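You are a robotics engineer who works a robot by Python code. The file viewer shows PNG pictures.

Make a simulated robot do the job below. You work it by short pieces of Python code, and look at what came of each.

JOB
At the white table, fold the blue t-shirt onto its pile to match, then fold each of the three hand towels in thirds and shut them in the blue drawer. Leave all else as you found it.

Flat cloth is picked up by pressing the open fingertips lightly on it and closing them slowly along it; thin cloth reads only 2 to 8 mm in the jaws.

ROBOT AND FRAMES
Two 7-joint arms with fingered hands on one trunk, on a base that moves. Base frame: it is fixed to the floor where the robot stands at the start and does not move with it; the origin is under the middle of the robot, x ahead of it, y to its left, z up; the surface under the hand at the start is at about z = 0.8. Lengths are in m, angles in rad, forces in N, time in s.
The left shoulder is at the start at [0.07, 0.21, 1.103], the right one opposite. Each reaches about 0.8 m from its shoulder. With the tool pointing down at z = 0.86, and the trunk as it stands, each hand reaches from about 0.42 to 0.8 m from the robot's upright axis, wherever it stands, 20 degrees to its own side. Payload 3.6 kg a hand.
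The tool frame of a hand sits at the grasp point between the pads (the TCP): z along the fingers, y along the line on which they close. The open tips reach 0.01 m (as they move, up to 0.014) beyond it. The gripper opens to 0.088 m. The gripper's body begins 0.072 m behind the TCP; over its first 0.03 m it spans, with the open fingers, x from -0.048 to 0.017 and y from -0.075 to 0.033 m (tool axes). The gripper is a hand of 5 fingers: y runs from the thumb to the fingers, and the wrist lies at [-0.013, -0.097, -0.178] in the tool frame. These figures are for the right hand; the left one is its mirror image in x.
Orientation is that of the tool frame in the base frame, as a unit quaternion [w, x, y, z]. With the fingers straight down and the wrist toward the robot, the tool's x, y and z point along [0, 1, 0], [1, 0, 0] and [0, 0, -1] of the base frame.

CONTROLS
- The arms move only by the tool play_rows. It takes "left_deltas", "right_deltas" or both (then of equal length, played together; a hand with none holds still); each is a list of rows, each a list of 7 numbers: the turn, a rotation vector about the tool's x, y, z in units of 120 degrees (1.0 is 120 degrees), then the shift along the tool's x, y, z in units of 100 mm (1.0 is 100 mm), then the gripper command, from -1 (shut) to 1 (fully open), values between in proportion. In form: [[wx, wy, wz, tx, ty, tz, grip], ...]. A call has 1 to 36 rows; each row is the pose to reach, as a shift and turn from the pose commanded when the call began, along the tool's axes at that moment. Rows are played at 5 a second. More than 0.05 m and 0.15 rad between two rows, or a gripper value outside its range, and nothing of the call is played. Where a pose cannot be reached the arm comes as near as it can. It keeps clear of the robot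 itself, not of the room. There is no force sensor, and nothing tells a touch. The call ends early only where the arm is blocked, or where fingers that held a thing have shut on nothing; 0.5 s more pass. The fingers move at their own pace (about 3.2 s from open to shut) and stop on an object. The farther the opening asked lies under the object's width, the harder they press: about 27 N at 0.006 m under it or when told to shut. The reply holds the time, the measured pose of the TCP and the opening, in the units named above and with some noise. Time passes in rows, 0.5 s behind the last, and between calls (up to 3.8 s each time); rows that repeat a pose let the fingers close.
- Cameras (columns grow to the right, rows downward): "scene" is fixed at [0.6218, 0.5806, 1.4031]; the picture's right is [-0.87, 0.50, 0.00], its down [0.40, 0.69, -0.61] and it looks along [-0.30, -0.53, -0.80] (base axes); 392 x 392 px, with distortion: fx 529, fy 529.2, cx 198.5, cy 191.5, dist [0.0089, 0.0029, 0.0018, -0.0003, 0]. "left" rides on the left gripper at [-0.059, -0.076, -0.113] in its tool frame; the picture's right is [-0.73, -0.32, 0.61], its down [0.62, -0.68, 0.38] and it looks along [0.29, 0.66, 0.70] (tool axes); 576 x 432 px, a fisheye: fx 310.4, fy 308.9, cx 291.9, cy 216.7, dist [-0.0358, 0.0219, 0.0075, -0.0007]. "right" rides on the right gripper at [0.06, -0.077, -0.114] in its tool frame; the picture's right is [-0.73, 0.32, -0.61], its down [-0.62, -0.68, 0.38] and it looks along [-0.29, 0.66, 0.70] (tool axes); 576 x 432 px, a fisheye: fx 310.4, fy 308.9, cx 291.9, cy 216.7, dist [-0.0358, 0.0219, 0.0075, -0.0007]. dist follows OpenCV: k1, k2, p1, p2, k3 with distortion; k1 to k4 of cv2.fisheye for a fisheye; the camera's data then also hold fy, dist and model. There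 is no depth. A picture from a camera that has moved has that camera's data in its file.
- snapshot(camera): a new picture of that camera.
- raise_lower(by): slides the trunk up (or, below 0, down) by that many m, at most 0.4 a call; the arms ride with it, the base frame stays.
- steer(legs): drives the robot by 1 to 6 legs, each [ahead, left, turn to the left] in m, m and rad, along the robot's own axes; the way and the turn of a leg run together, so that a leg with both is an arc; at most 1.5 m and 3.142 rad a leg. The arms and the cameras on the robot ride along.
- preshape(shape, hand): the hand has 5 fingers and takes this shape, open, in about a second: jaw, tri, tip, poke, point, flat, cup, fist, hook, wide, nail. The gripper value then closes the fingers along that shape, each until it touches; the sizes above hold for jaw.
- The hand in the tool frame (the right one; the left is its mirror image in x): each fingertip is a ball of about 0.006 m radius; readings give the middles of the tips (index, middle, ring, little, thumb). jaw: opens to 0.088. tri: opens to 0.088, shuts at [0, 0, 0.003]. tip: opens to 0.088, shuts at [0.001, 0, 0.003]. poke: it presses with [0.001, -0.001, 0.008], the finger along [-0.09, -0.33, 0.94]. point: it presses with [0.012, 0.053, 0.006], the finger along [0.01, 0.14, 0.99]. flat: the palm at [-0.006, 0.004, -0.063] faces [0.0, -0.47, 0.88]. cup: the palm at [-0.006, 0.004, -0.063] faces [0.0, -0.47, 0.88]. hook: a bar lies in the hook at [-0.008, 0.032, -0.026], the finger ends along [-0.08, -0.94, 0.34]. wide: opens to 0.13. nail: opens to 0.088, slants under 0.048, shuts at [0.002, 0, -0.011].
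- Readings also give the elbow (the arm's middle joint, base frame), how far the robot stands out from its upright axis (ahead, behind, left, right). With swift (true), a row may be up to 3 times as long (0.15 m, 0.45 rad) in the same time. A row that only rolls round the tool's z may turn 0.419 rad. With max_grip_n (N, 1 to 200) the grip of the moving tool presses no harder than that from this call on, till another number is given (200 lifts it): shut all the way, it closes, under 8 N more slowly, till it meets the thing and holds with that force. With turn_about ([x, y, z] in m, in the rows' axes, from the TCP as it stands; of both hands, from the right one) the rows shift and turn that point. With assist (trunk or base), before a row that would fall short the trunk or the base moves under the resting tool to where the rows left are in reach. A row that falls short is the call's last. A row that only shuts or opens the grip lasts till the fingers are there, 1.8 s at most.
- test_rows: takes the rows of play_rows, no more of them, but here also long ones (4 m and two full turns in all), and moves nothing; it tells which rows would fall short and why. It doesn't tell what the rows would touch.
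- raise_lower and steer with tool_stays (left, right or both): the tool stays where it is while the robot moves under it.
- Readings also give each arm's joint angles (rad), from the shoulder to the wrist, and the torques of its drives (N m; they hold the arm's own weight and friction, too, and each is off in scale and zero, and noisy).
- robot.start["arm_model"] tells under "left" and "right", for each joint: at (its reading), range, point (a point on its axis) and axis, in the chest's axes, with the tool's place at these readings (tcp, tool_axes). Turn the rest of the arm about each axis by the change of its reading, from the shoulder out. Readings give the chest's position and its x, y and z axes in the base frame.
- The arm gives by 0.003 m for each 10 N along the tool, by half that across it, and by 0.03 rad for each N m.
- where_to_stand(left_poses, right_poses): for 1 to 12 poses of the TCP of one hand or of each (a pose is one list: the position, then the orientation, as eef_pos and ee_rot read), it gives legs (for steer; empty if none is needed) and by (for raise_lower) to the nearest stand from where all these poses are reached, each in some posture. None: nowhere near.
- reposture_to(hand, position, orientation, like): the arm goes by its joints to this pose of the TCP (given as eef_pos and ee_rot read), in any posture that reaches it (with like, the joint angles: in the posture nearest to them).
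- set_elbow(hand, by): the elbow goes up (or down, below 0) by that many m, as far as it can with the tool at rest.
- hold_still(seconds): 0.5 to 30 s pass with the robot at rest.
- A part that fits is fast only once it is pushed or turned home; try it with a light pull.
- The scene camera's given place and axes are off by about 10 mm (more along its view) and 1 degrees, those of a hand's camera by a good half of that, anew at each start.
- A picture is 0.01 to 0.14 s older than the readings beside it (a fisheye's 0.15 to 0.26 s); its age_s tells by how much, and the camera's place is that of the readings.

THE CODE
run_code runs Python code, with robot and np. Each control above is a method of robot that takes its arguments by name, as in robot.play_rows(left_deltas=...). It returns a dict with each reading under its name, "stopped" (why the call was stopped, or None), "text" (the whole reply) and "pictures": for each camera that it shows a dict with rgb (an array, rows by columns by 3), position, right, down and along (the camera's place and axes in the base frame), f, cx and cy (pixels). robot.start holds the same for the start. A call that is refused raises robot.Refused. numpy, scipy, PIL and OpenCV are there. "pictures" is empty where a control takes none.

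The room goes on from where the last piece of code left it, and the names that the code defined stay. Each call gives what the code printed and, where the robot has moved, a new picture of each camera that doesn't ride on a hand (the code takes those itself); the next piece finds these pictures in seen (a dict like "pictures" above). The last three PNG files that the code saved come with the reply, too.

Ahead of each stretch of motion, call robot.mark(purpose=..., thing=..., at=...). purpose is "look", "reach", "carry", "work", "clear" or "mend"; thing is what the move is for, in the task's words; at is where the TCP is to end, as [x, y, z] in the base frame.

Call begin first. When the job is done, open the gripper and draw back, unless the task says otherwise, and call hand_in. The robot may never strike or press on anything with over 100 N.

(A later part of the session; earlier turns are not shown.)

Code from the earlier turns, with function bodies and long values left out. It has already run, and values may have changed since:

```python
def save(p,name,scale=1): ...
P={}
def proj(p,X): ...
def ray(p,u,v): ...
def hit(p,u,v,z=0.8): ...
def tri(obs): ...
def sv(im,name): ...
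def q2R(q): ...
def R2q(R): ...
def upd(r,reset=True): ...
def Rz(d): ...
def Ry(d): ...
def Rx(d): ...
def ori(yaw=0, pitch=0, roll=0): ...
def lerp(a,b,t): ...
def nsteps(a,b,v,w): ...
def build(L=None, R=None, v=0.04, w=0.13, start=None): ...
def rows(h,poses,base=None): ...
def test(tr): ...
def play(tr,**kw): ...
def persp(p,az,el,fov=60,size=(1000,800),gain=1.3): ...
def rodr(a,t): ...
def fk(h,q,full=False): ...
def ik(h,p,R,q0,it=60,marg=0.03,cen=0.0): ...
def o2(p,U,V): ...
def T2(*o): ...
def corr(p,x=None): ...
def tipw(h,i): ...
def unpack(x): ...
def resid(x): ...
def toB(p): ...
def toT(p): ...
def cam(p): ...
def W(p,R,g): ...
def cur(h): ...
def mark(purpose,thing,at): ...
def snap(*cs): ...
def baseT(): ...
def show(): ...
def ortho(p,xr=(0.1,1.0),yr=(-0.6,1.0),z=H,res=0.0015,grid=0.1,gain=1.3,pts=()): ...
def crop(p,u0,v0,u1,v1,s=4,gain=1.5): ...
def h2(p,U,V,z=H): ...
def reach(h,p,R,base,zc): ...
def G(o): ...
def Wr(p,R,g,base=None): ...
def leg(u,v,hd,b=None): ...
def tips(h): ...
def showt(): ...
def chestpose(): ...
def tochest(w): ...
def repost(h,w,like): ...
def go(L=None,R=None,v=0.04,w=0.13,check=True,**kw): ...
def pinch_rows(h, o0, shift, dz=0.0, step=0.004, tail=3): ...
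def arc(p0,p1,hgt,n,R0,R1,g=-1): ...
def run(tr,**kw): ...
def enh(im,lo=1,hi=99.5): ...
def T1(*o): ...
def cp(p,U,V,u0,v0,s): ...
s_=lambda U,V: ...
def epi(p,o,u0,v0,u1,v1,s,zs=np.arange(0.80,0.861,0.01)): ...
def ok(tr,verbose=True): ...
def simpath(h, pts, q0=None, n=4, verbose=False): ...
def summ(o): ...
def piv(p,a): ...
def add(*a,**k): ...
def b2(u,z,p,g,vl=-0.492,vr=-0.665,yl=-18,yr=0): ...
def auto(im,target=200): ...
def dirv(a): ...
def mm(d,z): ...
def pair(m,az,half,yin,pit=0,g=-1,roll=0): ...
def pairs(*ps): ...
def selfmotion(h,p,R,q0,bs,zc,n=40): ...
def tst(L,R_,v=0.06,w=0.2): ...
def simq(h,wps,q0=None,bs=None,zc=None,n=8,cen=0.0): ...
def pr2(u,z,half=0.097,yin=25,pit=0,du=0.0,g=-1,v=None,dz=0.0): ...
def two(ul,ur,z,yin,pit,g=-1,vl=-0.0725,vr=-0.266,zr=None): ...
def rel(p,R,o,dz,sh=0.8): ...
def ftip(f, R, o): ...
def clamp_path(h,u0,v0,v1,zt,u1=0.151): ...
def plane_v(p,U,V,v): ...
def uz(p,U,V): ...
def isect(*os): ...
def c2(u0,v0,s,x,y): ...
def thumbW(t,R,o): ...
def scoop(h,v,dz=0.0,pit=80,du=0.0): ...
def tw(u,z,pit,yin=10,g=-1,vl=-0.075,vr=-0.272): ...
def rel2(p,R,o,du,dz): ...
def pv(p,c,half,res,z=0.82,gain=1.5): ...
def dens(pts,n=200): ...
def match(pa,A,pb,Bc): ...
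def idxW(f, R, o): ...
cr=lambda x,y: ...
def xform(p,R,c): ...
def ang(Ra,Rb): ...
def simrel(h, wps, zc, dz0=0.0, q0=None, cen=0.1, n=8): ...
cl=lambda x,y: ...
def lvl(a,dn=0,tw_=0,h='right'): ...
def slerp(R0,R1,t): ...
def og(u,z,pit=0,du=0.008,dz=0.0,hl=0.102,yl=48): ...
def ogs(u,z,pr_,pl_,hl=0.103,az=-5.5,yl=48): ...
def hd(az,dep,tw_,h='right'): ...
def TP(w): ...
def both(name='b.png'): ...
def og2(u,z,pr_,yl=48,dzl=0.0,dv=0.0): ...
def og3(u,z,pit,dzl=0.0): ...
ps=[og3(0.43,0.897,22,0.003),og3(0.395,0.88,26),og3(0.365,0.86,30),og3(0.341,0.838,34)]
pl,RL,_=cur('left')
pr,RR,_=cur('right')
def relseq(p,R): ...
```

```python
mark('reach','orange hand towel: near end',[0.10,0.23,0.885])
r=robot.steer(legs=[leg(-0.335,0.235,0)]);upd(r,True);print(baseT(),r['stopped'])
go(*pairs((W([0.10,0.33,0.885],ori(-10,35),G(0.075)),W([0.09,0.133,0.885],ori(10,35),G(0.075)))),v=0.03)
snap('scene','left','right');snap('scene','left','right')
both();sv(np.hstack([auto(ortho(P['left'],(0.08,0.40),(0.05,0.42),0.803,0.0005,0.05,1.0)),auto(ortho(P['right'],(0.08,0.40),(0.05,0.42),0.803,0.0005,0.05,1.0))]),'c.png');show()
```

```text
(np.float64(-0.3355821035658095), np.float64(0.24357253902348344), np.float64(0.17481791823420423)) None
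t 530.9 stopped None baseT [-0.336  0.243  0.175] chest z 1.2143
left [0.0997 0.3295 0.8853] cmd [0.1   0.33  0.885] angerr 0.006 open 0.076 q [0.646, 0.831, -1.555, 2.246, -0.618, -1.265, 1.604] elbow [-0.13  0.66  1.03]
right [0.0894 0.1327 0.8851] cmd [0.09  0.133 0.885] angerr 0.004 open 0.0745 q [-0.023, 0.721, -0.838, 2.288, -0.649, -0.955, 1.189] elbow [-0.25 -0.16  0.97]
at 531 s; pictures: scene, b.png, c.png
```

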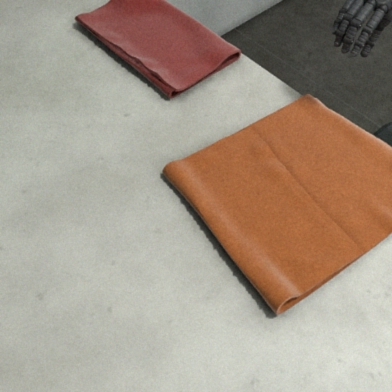

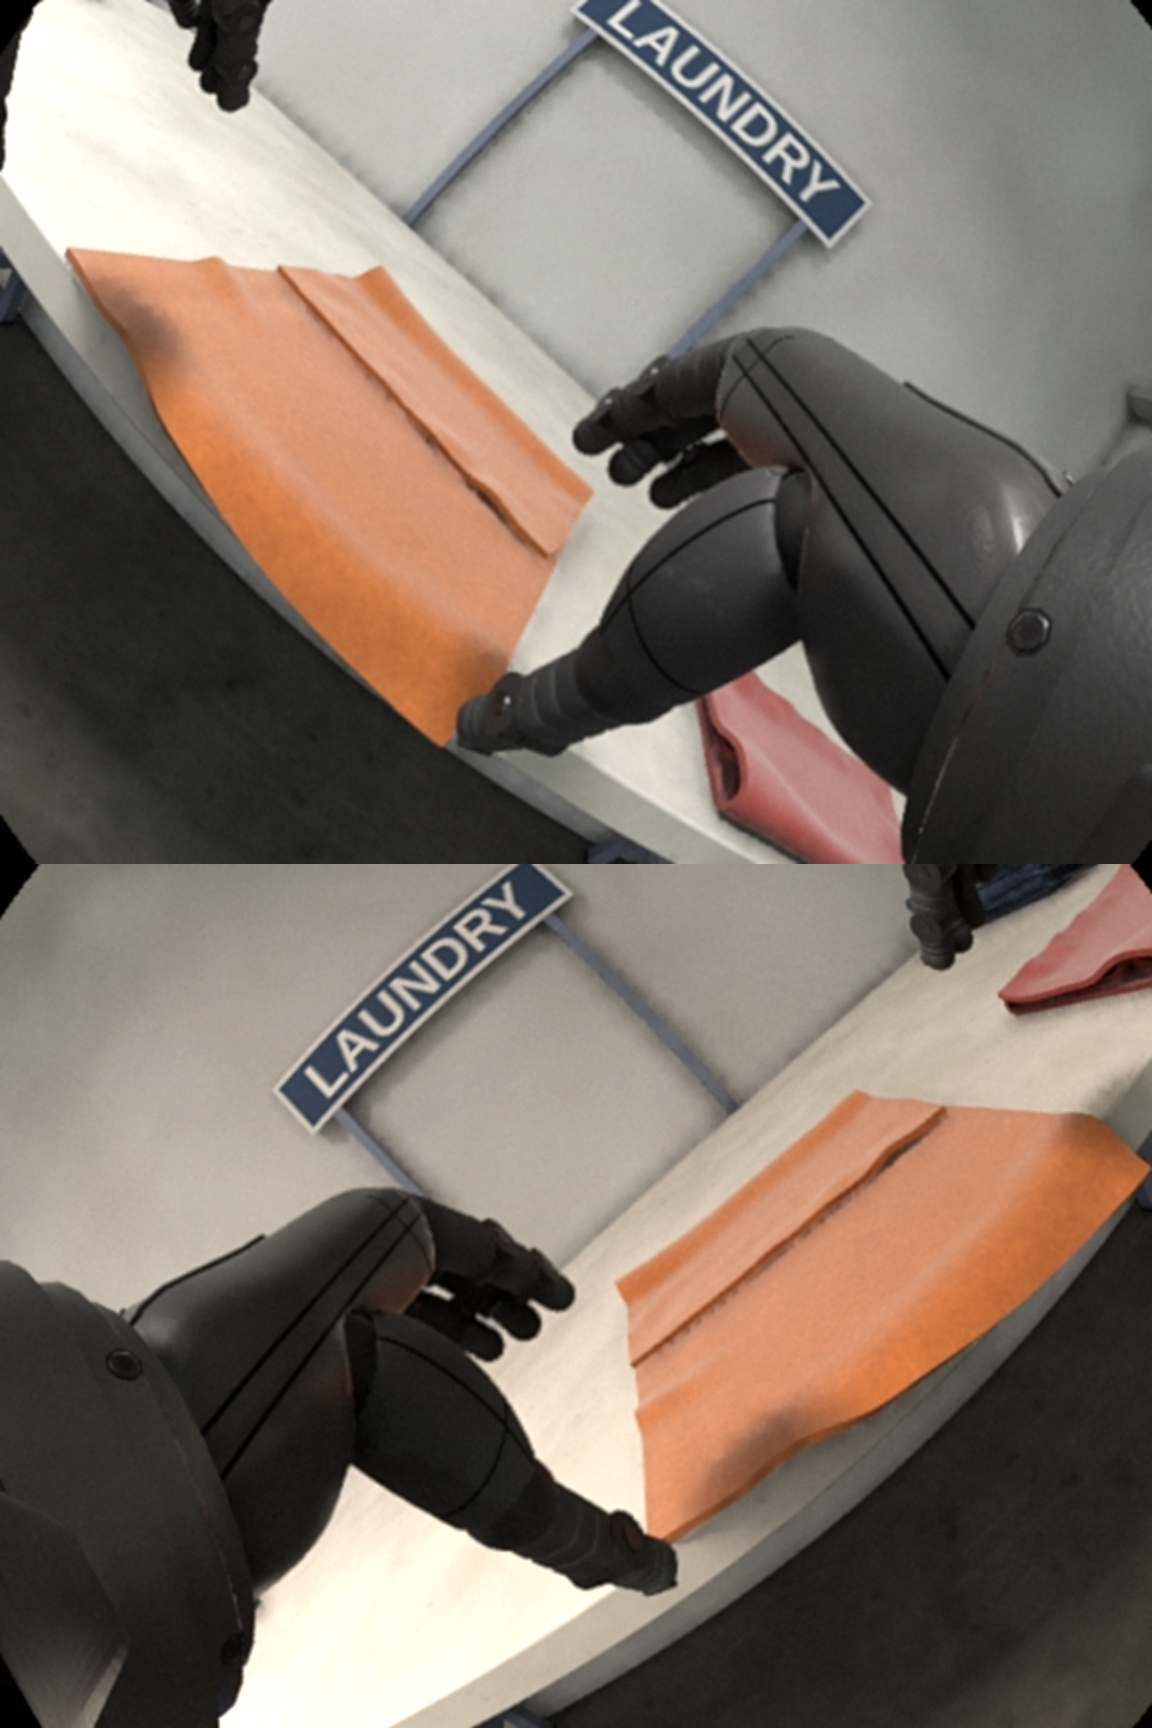

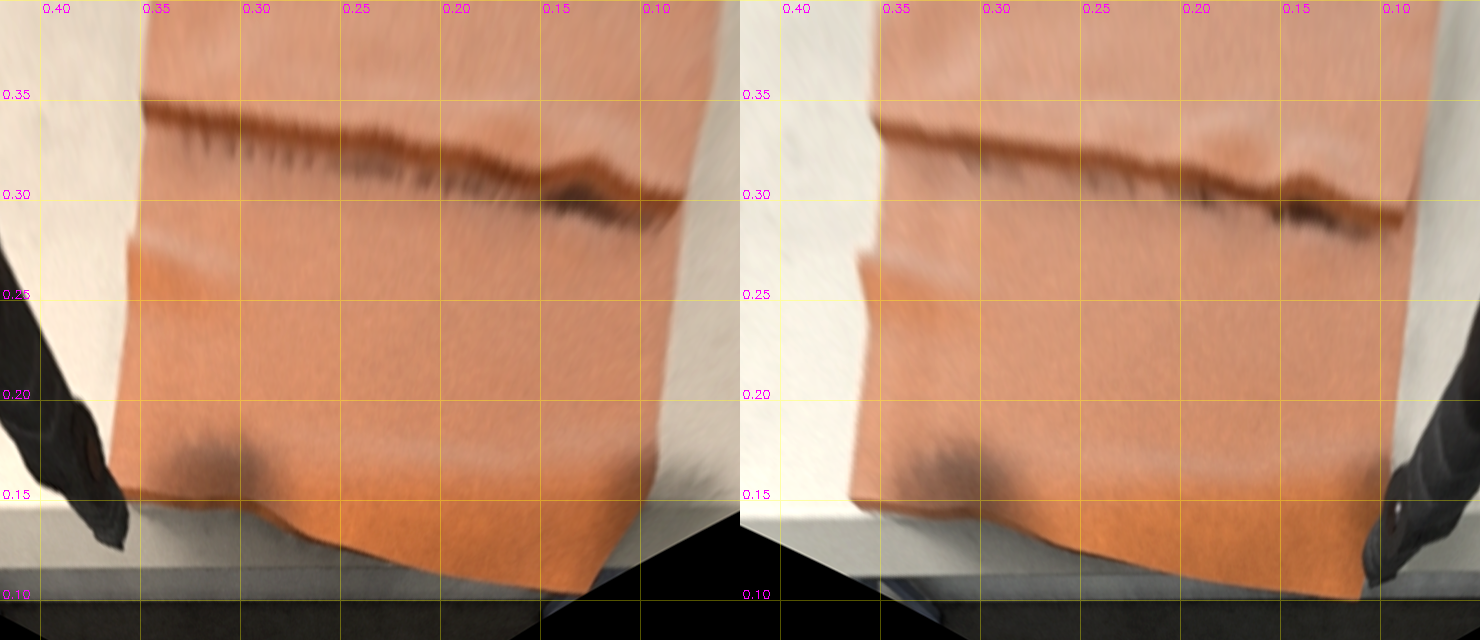

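```python
vl_,vr_=0.331,0.134
mark('reach','orange hand towel: near end',[0.135,0.23,0.80])
CL_=clamp_path('left',0.187,vl_,vl_,0.8068);CR_=clamp_path('right',0.155,vr_,vr_,0.8068)
go(CL_[:2],CR_[:2],v=[0.025,0.01],max_grip_n=20);showt()
go(CL_[2:],CR_[2:],v=0.01,w=0.09);showt()
snap('scene','left','right');snap('scene','left','right')
both();sv(ortho(P['scene'],(0.05,0.65),(-0.15,0.5),0.805,0.0008,0.05,1.2),'c.png');show()
```

```text
left tips z [0.8094 0.8099 0.8106 0.8192 0.7491] local z [0.0027, 0.0023, 0.0003, -0.0134, 0.0031] tq [7.21, 1.71, 3.37, 3.06, -0.11, -0.16, 0.01]
right tips z [0.8087 0.8085 0.8109 0.8205 0.7491] local z [0.0022, 0.003, -0.0004, -0.0139, 0.0029] tq [4.09, 2.1, 2.26, 3.61, -0.23, -0.01, 0.0]
left tips z [0.8088 0.8086 0.8092 0.814  0.7353] local z [0.0036, 0.0039, 0.0006, -0.0121, 0.0013] tq [4.76, 0.92, 1.48, 3.05, -0.07, -0.08, -0.01]
right tips z [0.8081 0.8079 0.8094 0.8129 0.7334] local z [0.0031, 0.003, 0.0, -0.0118, 0.0017] tq [4.86, 1.03, 1.72, 2.87, -0.09, -0.12, -0.01]
t 535.1 stopped None baseT [-0.336  0.243  0.175] chest z 1.2147
left [0.1346 0.3333 0.7722] cmd [0.1351 0.3338 0.7712] angerr 0.004 open 0.0664 q [0.323, 0.466, -1.429, 1.25, -1.728, -1.307, 2.436] elbow [-0.17  0.56  0.94]
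right [0.1342 0.1317 0.7717] cmd [0.1351 0.1312 0.7712] angerr 0.002 open 0.0655 q [0.082, 0.426, -1.002, 1.267, -2.065, -1.087, 2.538] elbow [-0.22 -0.08  0.93]
at 536 s; pictures: scene, b.png, c.png
```

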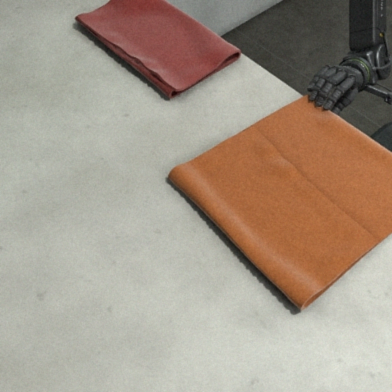

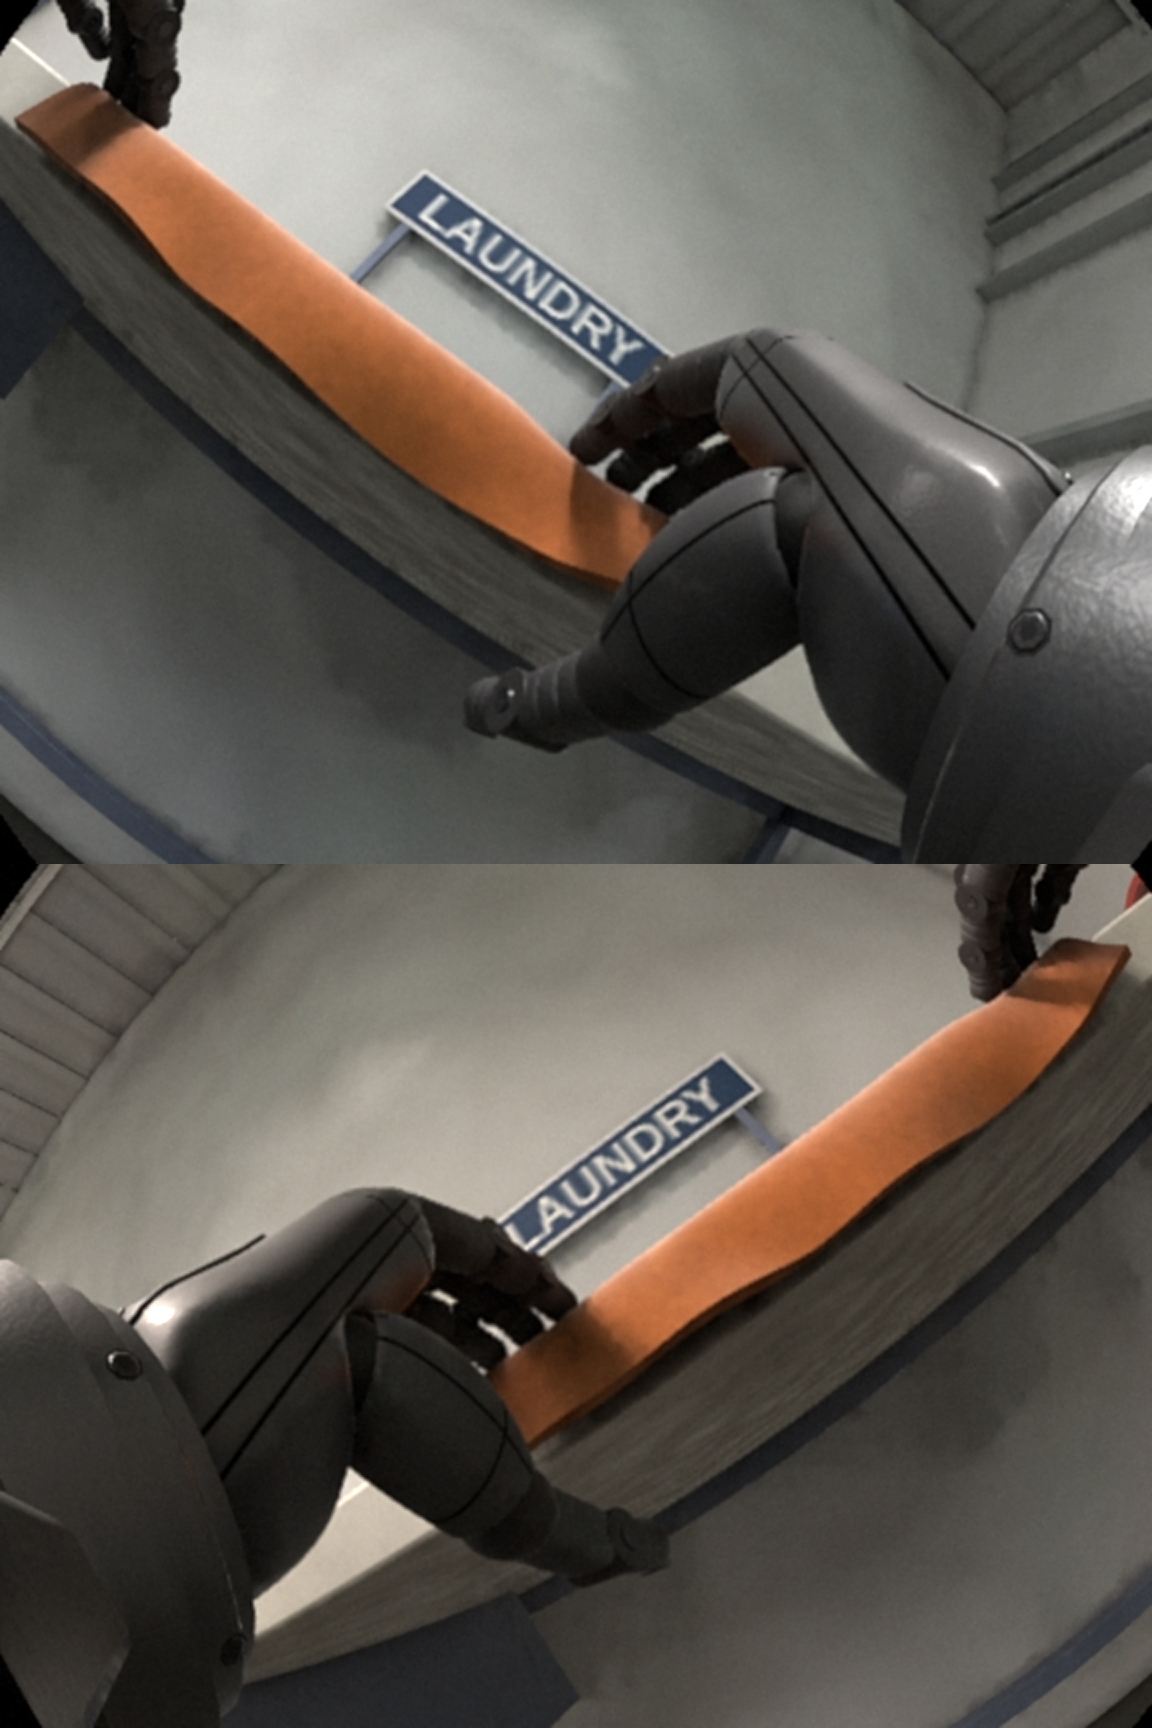

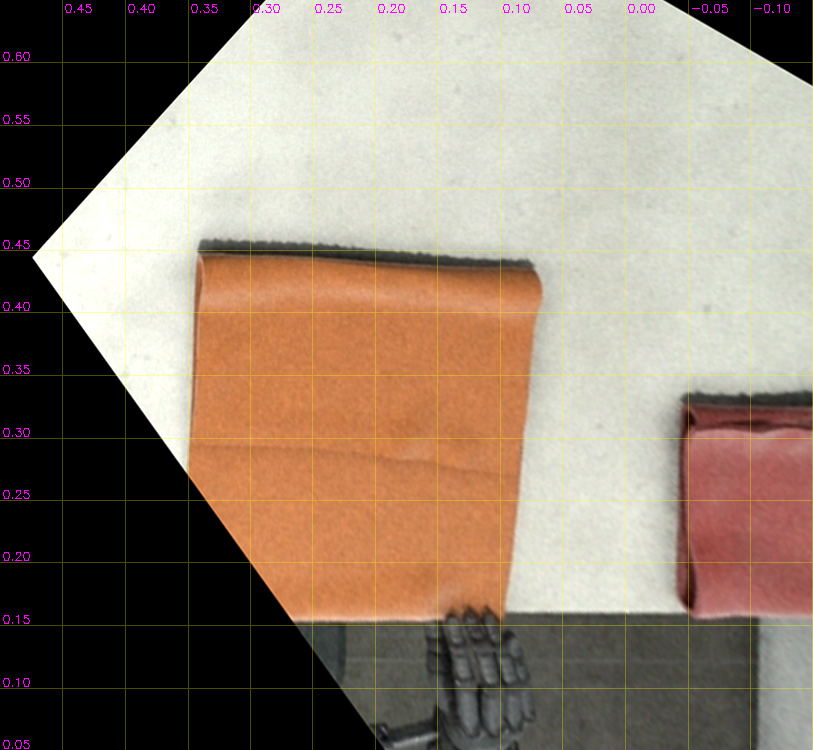

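```python
run({'left':scoop('left',vl_),'right':scoop('right',vr_)});showt()
snap('scene','left','right');snap('scene','left','right')
both();show()
```

```text
left tips z [0.8138 0.8119 0.8073 0.8115 0.8003] local z [0.0041, 0.0041, 0.0018, -0.0105, 0.0028] tq [5.95, 0.14, 2.15, 4.1, -0.3, -0.61, -0.01]
right tips z [0.8138 0.8134 0.8091 0.8125 0.8034] local z [0.0038, 0.0044, 0.0014, -0.0105, 0.003] tq [5.54, 1.26, 1.99, 3.48, -0.32, -0.58, 0.03]
t 539.4 stopped None baseT [-0.336  0.244  0.175] chest z 1.2141
left [0.1303 0.3316 0.8106] cmd [0.1313 0.3313 0.8104] angerr 0.005 open 0.0 q [0.143, 0.414, -1.096, 1.269, -2.093, -1.257, 2.52] elbow [-0.21  0.55  0.93]
right [0.1304 0.1338 0.8109] cmd [0.1313 0.1337 0.8104] angerr 0.003 open 0.0 q [0.096, 0.431, -1.014, 1.29, -2.147, -1.222, 2.553] elbow [-0.22 -0.08  0.93]
at 540 s; pictures: scene, b.png
```

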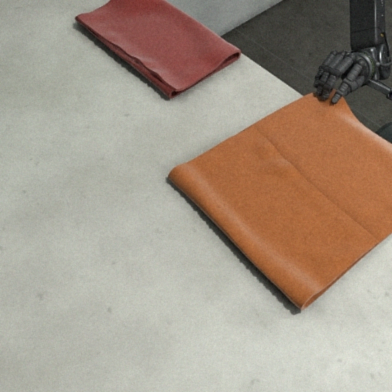

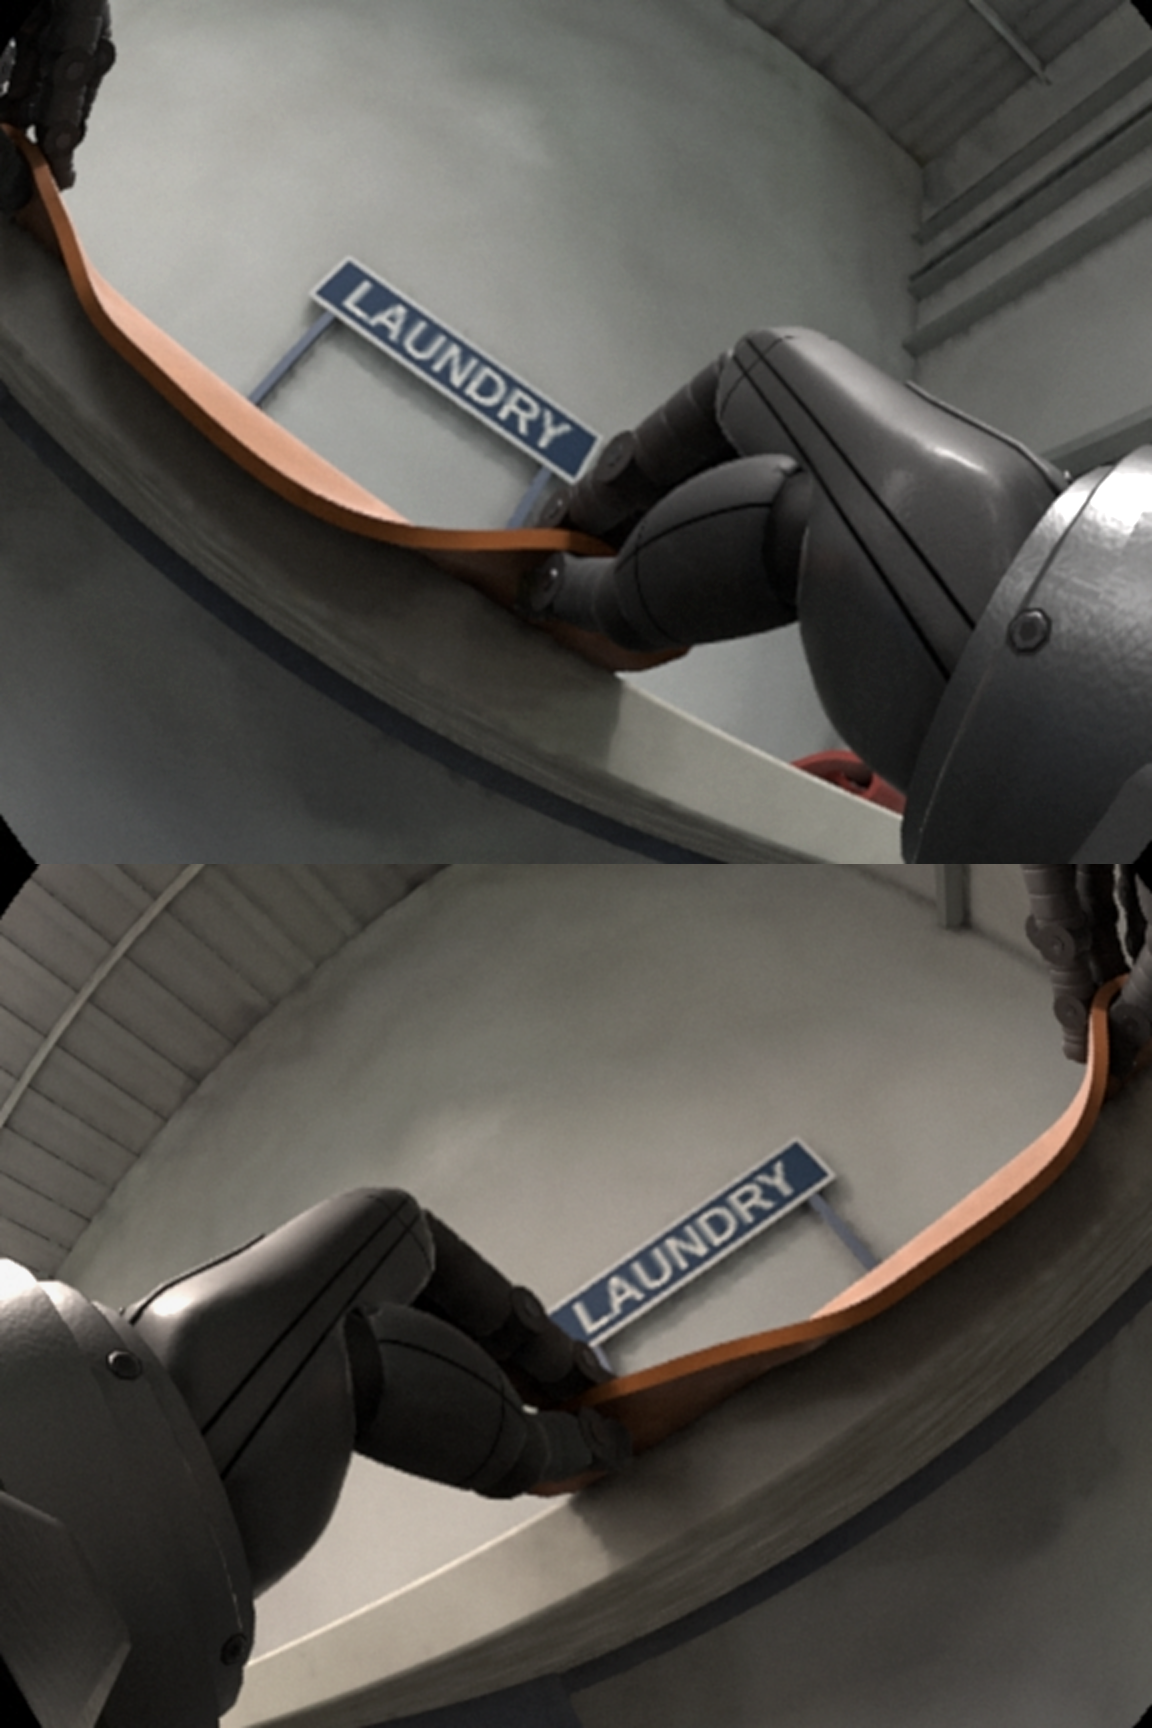

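```python
def tw2(u,z,pit,du=0.0,vl=None,vr=None,yin=10): return W([u+du/2,vl_ if vl is None else vl,z],ori(-yin,pit),-1),W([u-du/2,vr_ if vr is None else vr,z],ori(yin,pit),-1)
mark('work','orange hand towel: fold the near third over',[0.283,0.23,0.836])
go(*pairs(tw2(0.09,0.825,75,-0.004),tw2(0.018,0.85,62,-0.012)),v=0.02,w=0.1)
snap('scene','left','right');snap('scene','left','right')
both();sv(ortho(P['scene'],(0.0,0.5),(-0.15,0.5),0.805,0.0008,0.05,1.2),'c.png');show()
```

```text
t 542.7 stopped None baseT [-0.336  0.243  0.175] chest z 1.2141
left [0.0109 0.3305 0.8506] cmd [0.012 0.331 0.85 ] angerr 0.002 open 0.0 q [-0.215, 0.674, -1.054, 1.965, -1.822, -1.051, 2.018] elbow [-0.3   0.62  0.96]
right [0.023  0.1341 0.8502] cmd [0.024 0.134 0.85 ] angerr 0.006 open 0.0 q [-0.265, 0.674, -0.946, 1.962, -1.854, -0.986, 2.075] elbow [-0.31 -0.14  0.96]
at 543 s; pictures: scene, b.png, c.png
```

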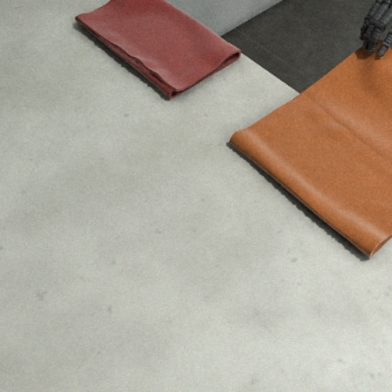

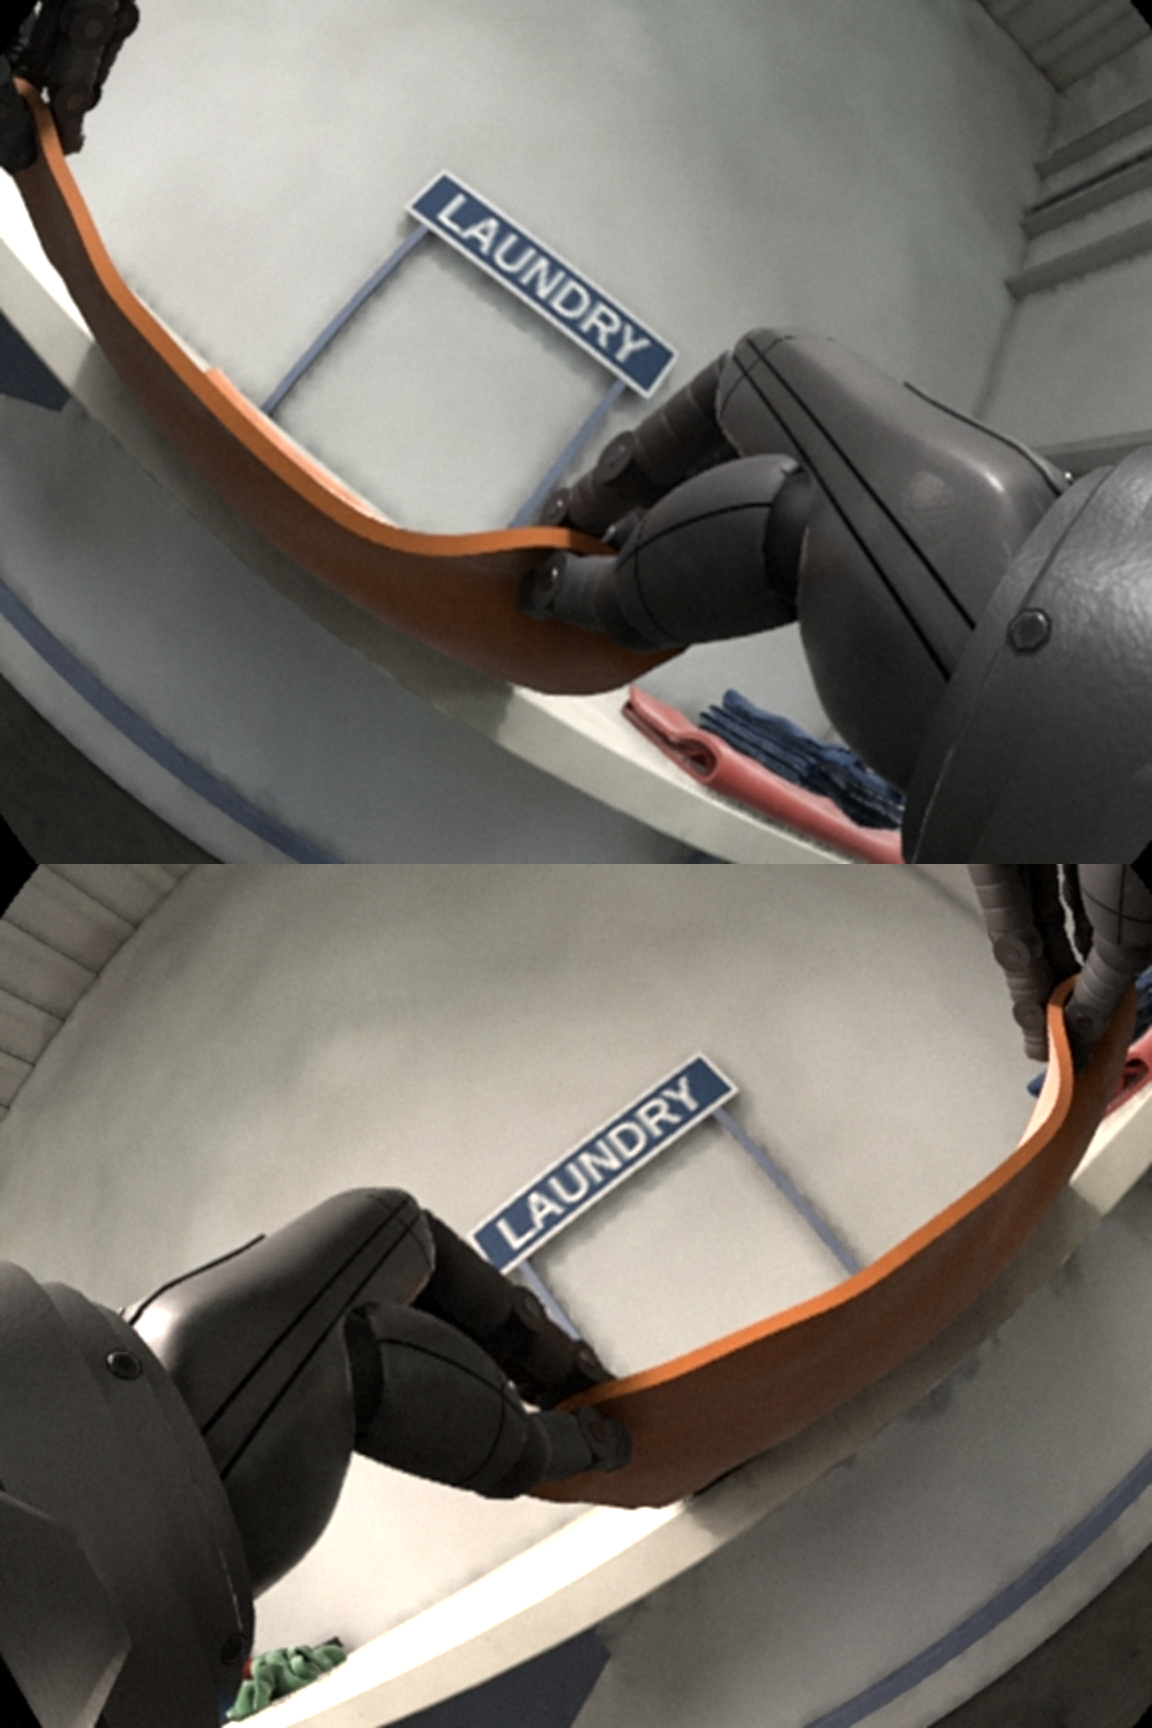

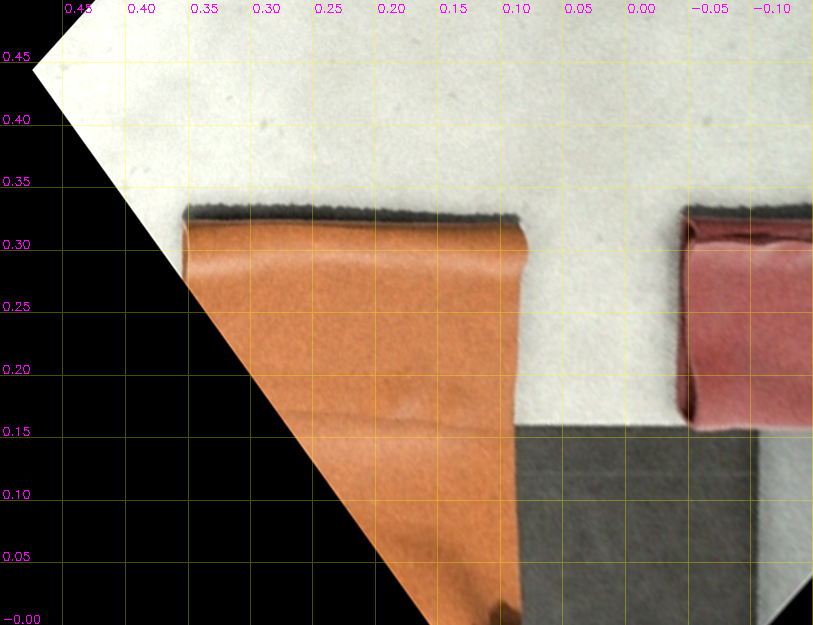

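```python
ps=[tw2(0.05,0.895,52,-0.008,0.328,0.131),tw2(0.11,0.925,38,-0.004,0.325,0.128),tw2(0.18,0.922,20,0,0.322,0.125),tw2(0.243,0.885,0,0.004,0.32,0.123),tw2(0.279,0.838,-20,0.006,0.319,0.122)]
go(*pairs(*ps),v=0.022,w=0.11)
snap('scene','left','right');snap('scene','left','right')
both();sv(ortho(P['scene'],(0.0,0.5),(-0.15,0.5),0.805,0.0008,0.05,1.2),'c.png');show()
```

```text
t 547.1 stopped None baseT [-0.336  0.244  0.175] chest z 1.2141
left [0.2814 0.3191 0.8383] cmd [0.282 0.319 0.838] angerr 0.003 open 0.0 q [1.007, 0.211, -1.051, 0.99, 0.773, -1.286, 0.476] elbow [0.   0.49 1.06]
right [0.2758 0.122  0.8381] cmd [0.276 0.122 0.838] angerr 0.002 open 0.0 q [0.977, 0.332, -1.04, 1.1, 0.806, -1.293, 0.463] elbow [-0.01 -0.05  1.06]
at 548 s; pictures: scene, b.png, c.png
```

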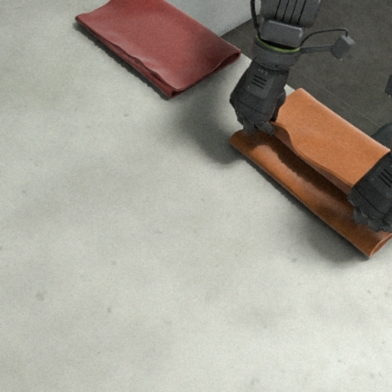

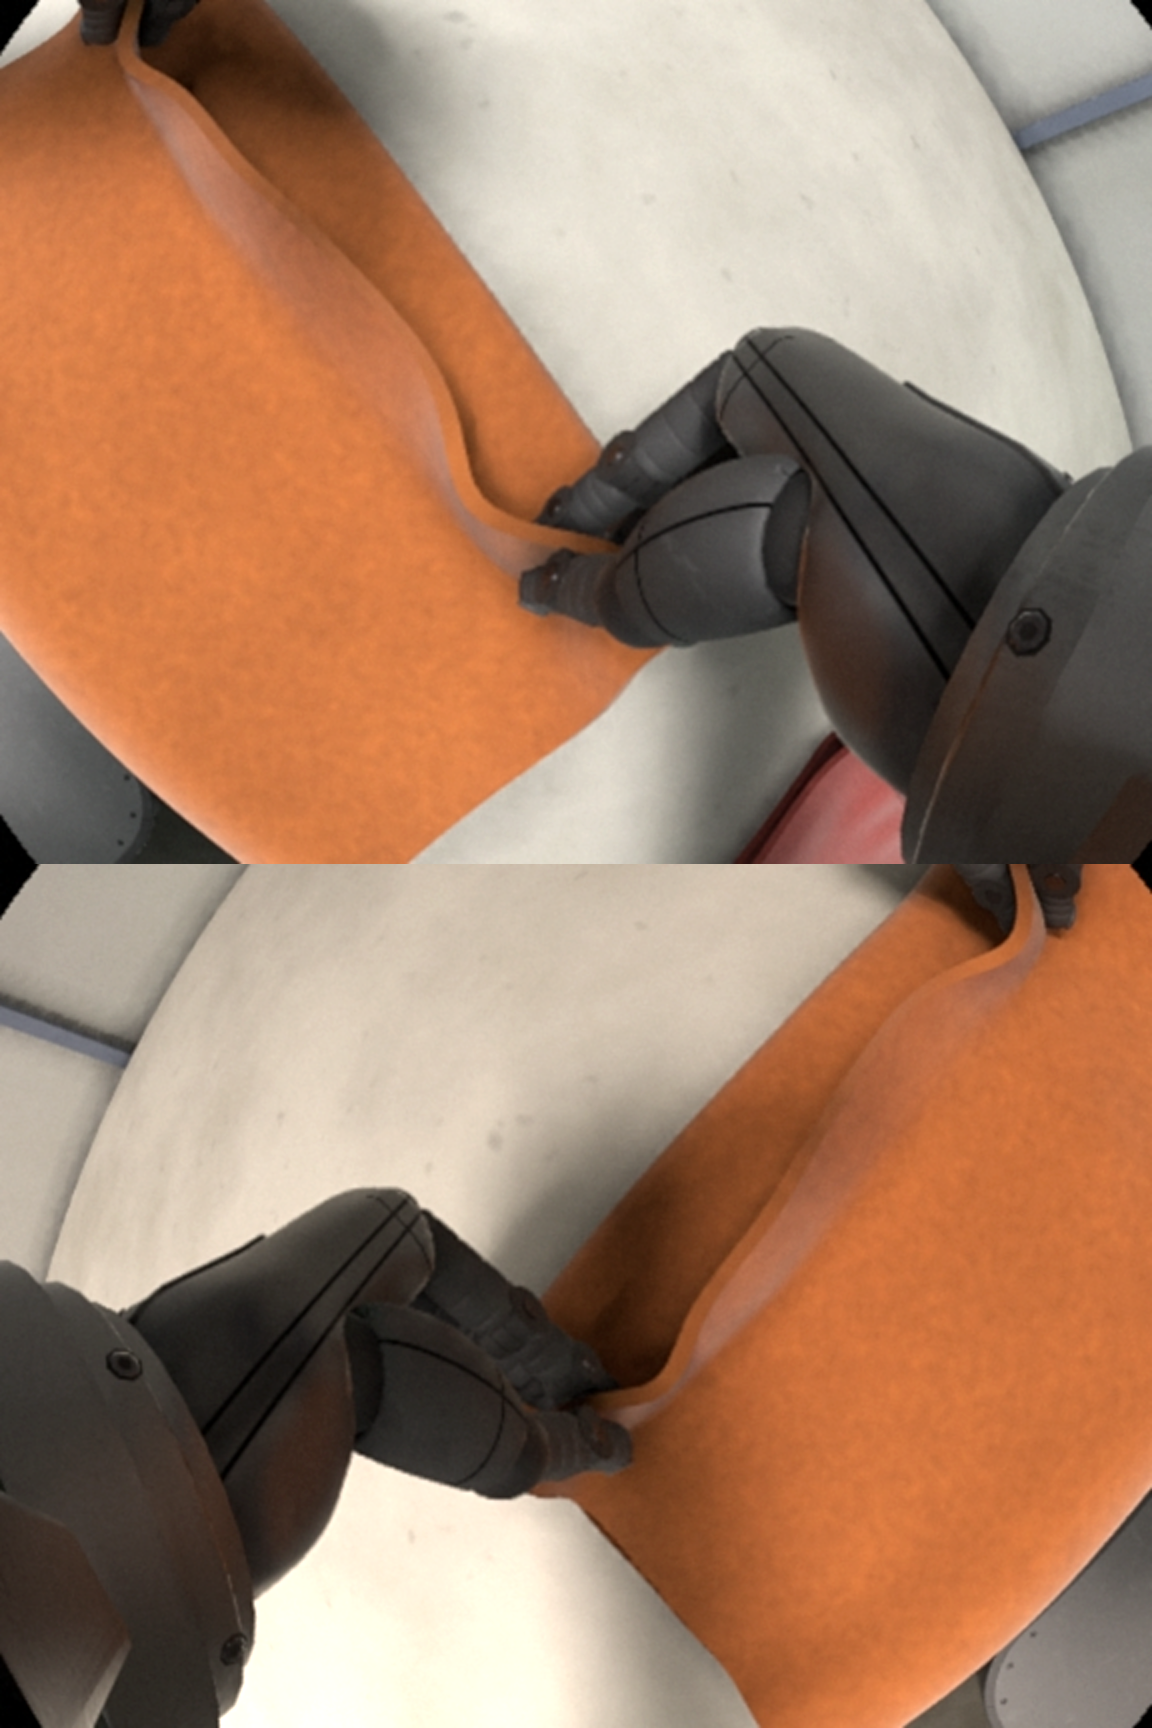

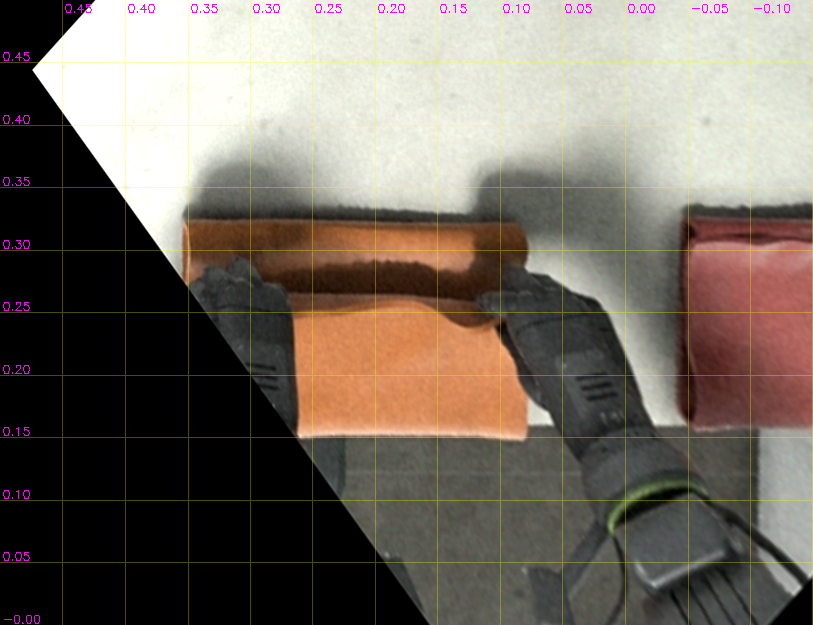

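```python
pl,RL,_=cur('left');pr,RR,_=cur('right')
mark('clear','orange hand towel',[0.32,0.22,0.89])
def relseq2(p,R): return [rel2(p,R,o,du,dz) for o,du,dz in[(0.012,0,0.001),(0.019,0,0.004),(0.026,0.001,0.007),(0.032,0.003,0.011),(0.038,0.006,0.016),(0.044,0.01,0.023),(0.05,0.014,0.034),(0.05,0.018,0.05)]]
run({'left':relseq2(pl,RL),'right':relseq2(pr,RR)})
snap('scene','left','right');snap('scene','left','right')
both();sv(ortho(P['scene'],(0.0,0.5),(-0.15,0.5),0.81,0.0008,0.05,1.2),'c.png')
```

```text
at 551 s; pictures: scene, b.png, c.png
```

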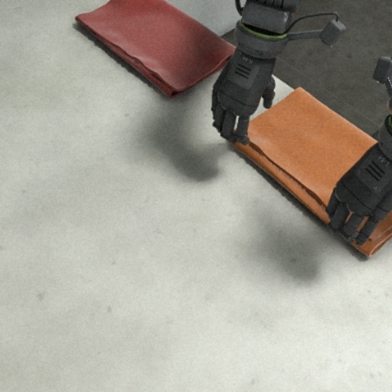

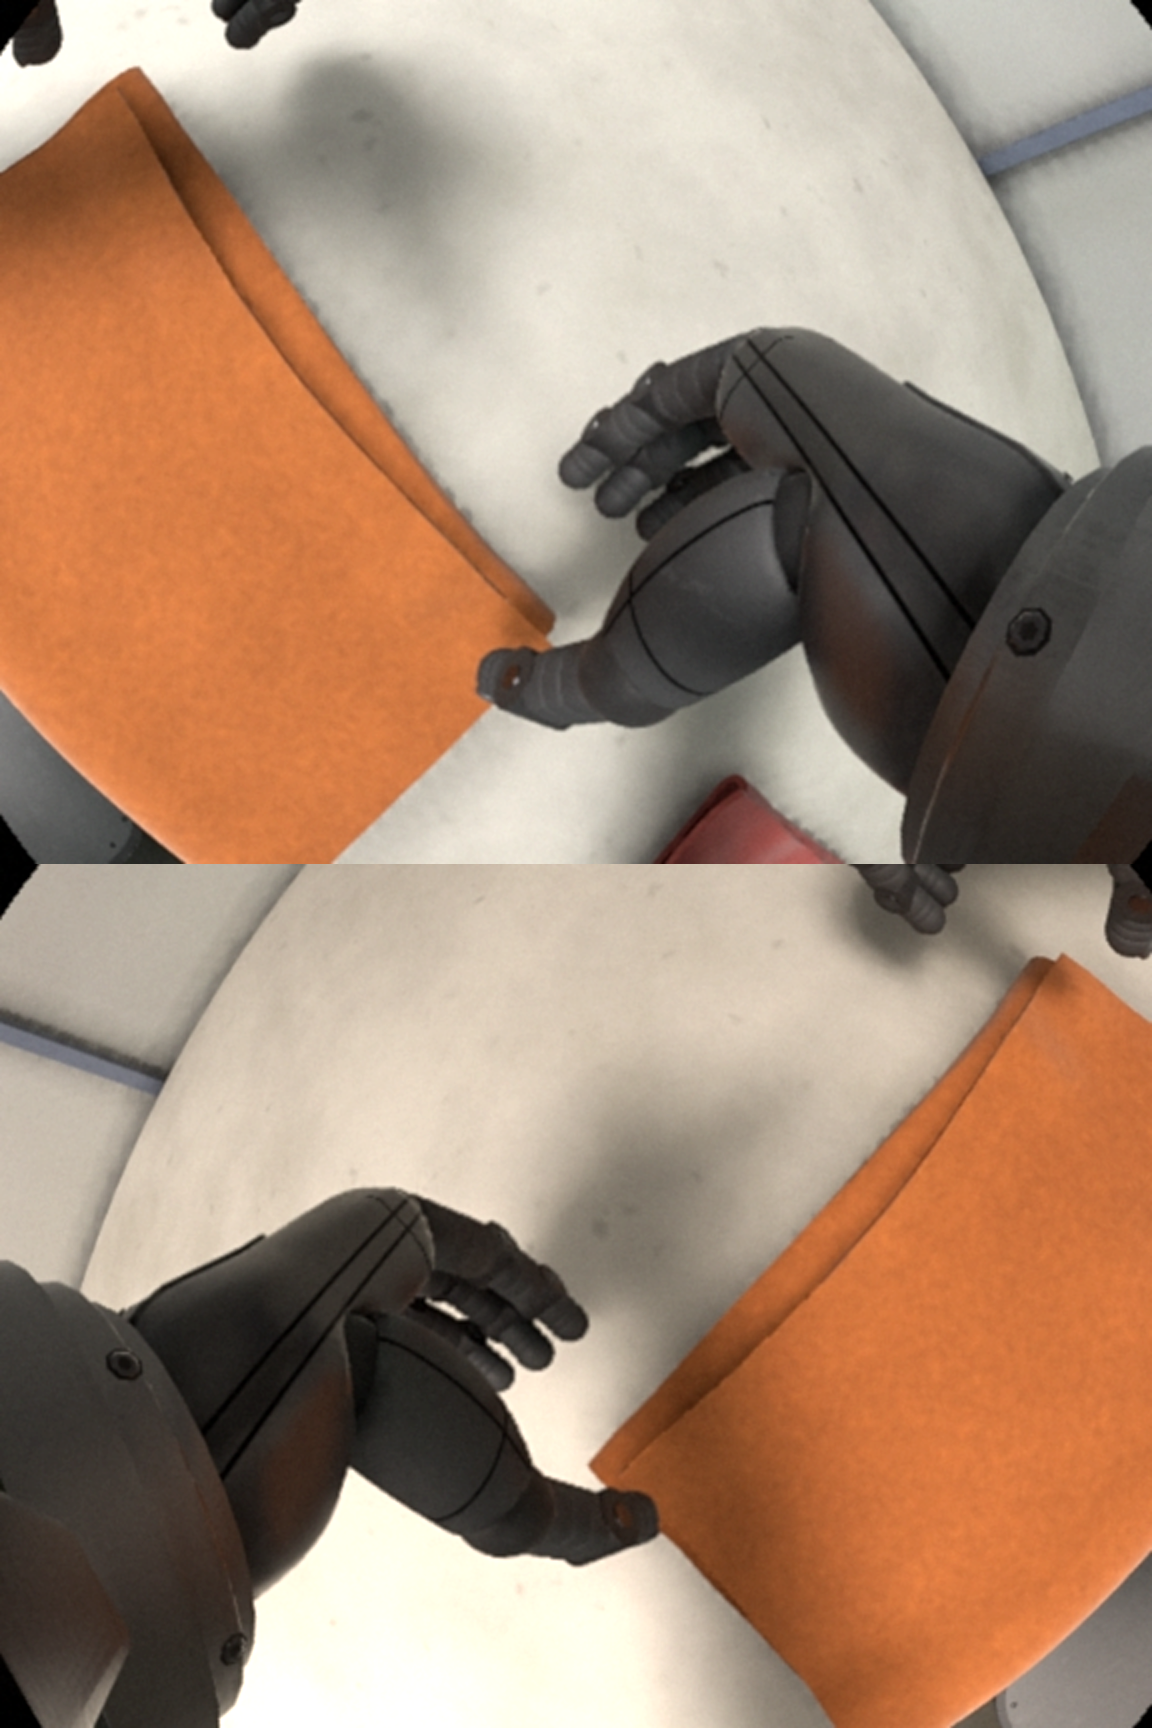

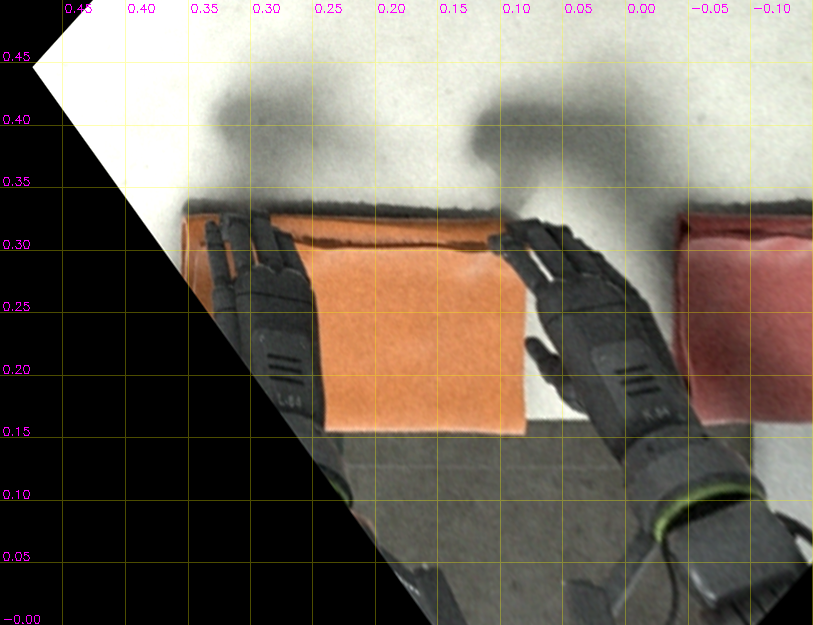

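```python
mark('reach','green hand towel',[0.27,1.04,0.95])
b=baseT()
go(*pairs((W([b[0]+0.47,b[1]+0.10,0.95],ori(-12,-3),G(0.05)),W([b[0]+0.47,b[1]-0.10,0.95],ori(12,-3),G(0.05)))),v=0.04)
r=robot.steer(legs=[leg(-0.19,1.04,0)]);upd(r,True);print(baseT(),r['stopped'])
snap('scene','left','right');snap('left','right')
GL,GR=P['left'],P['right']
both();sv(np.hstack([pv(GL,(0.47,1.05),0.17,0.0004),pv(GR,(0.47,1.05),0.17,0.0004)]),'c.png');show()
```

```text
(np.float64(-0.18407194830159848), np.float64(1.0260245649342192), np.float64(-0.398139876896618)) None
t 557.4 stopped None baseT [-0.184  1.026 -0.398] chest z 1.2142
left [0.2798 1.1266 0.9505] cmd [0.2798 1.1266 0.9505] angerr 0.000 open 0.0484 q [1.398, 0.812, -1.66, 2.178, 0.777, -1.258, 1.297] elbow [0.11 1.44 1.17]
right [0.2793 0.9255 0.9505] cmd [0.2793 0.9255 0.9505] angerr 0.000 open 0.0499 q [1.391, 0.792, -1.653, 2.175, 0.768, -1.278, 1.306] elbow [0.11 0.62 1.17]
at 557 s; pictures: scene, b.png, c.png
```

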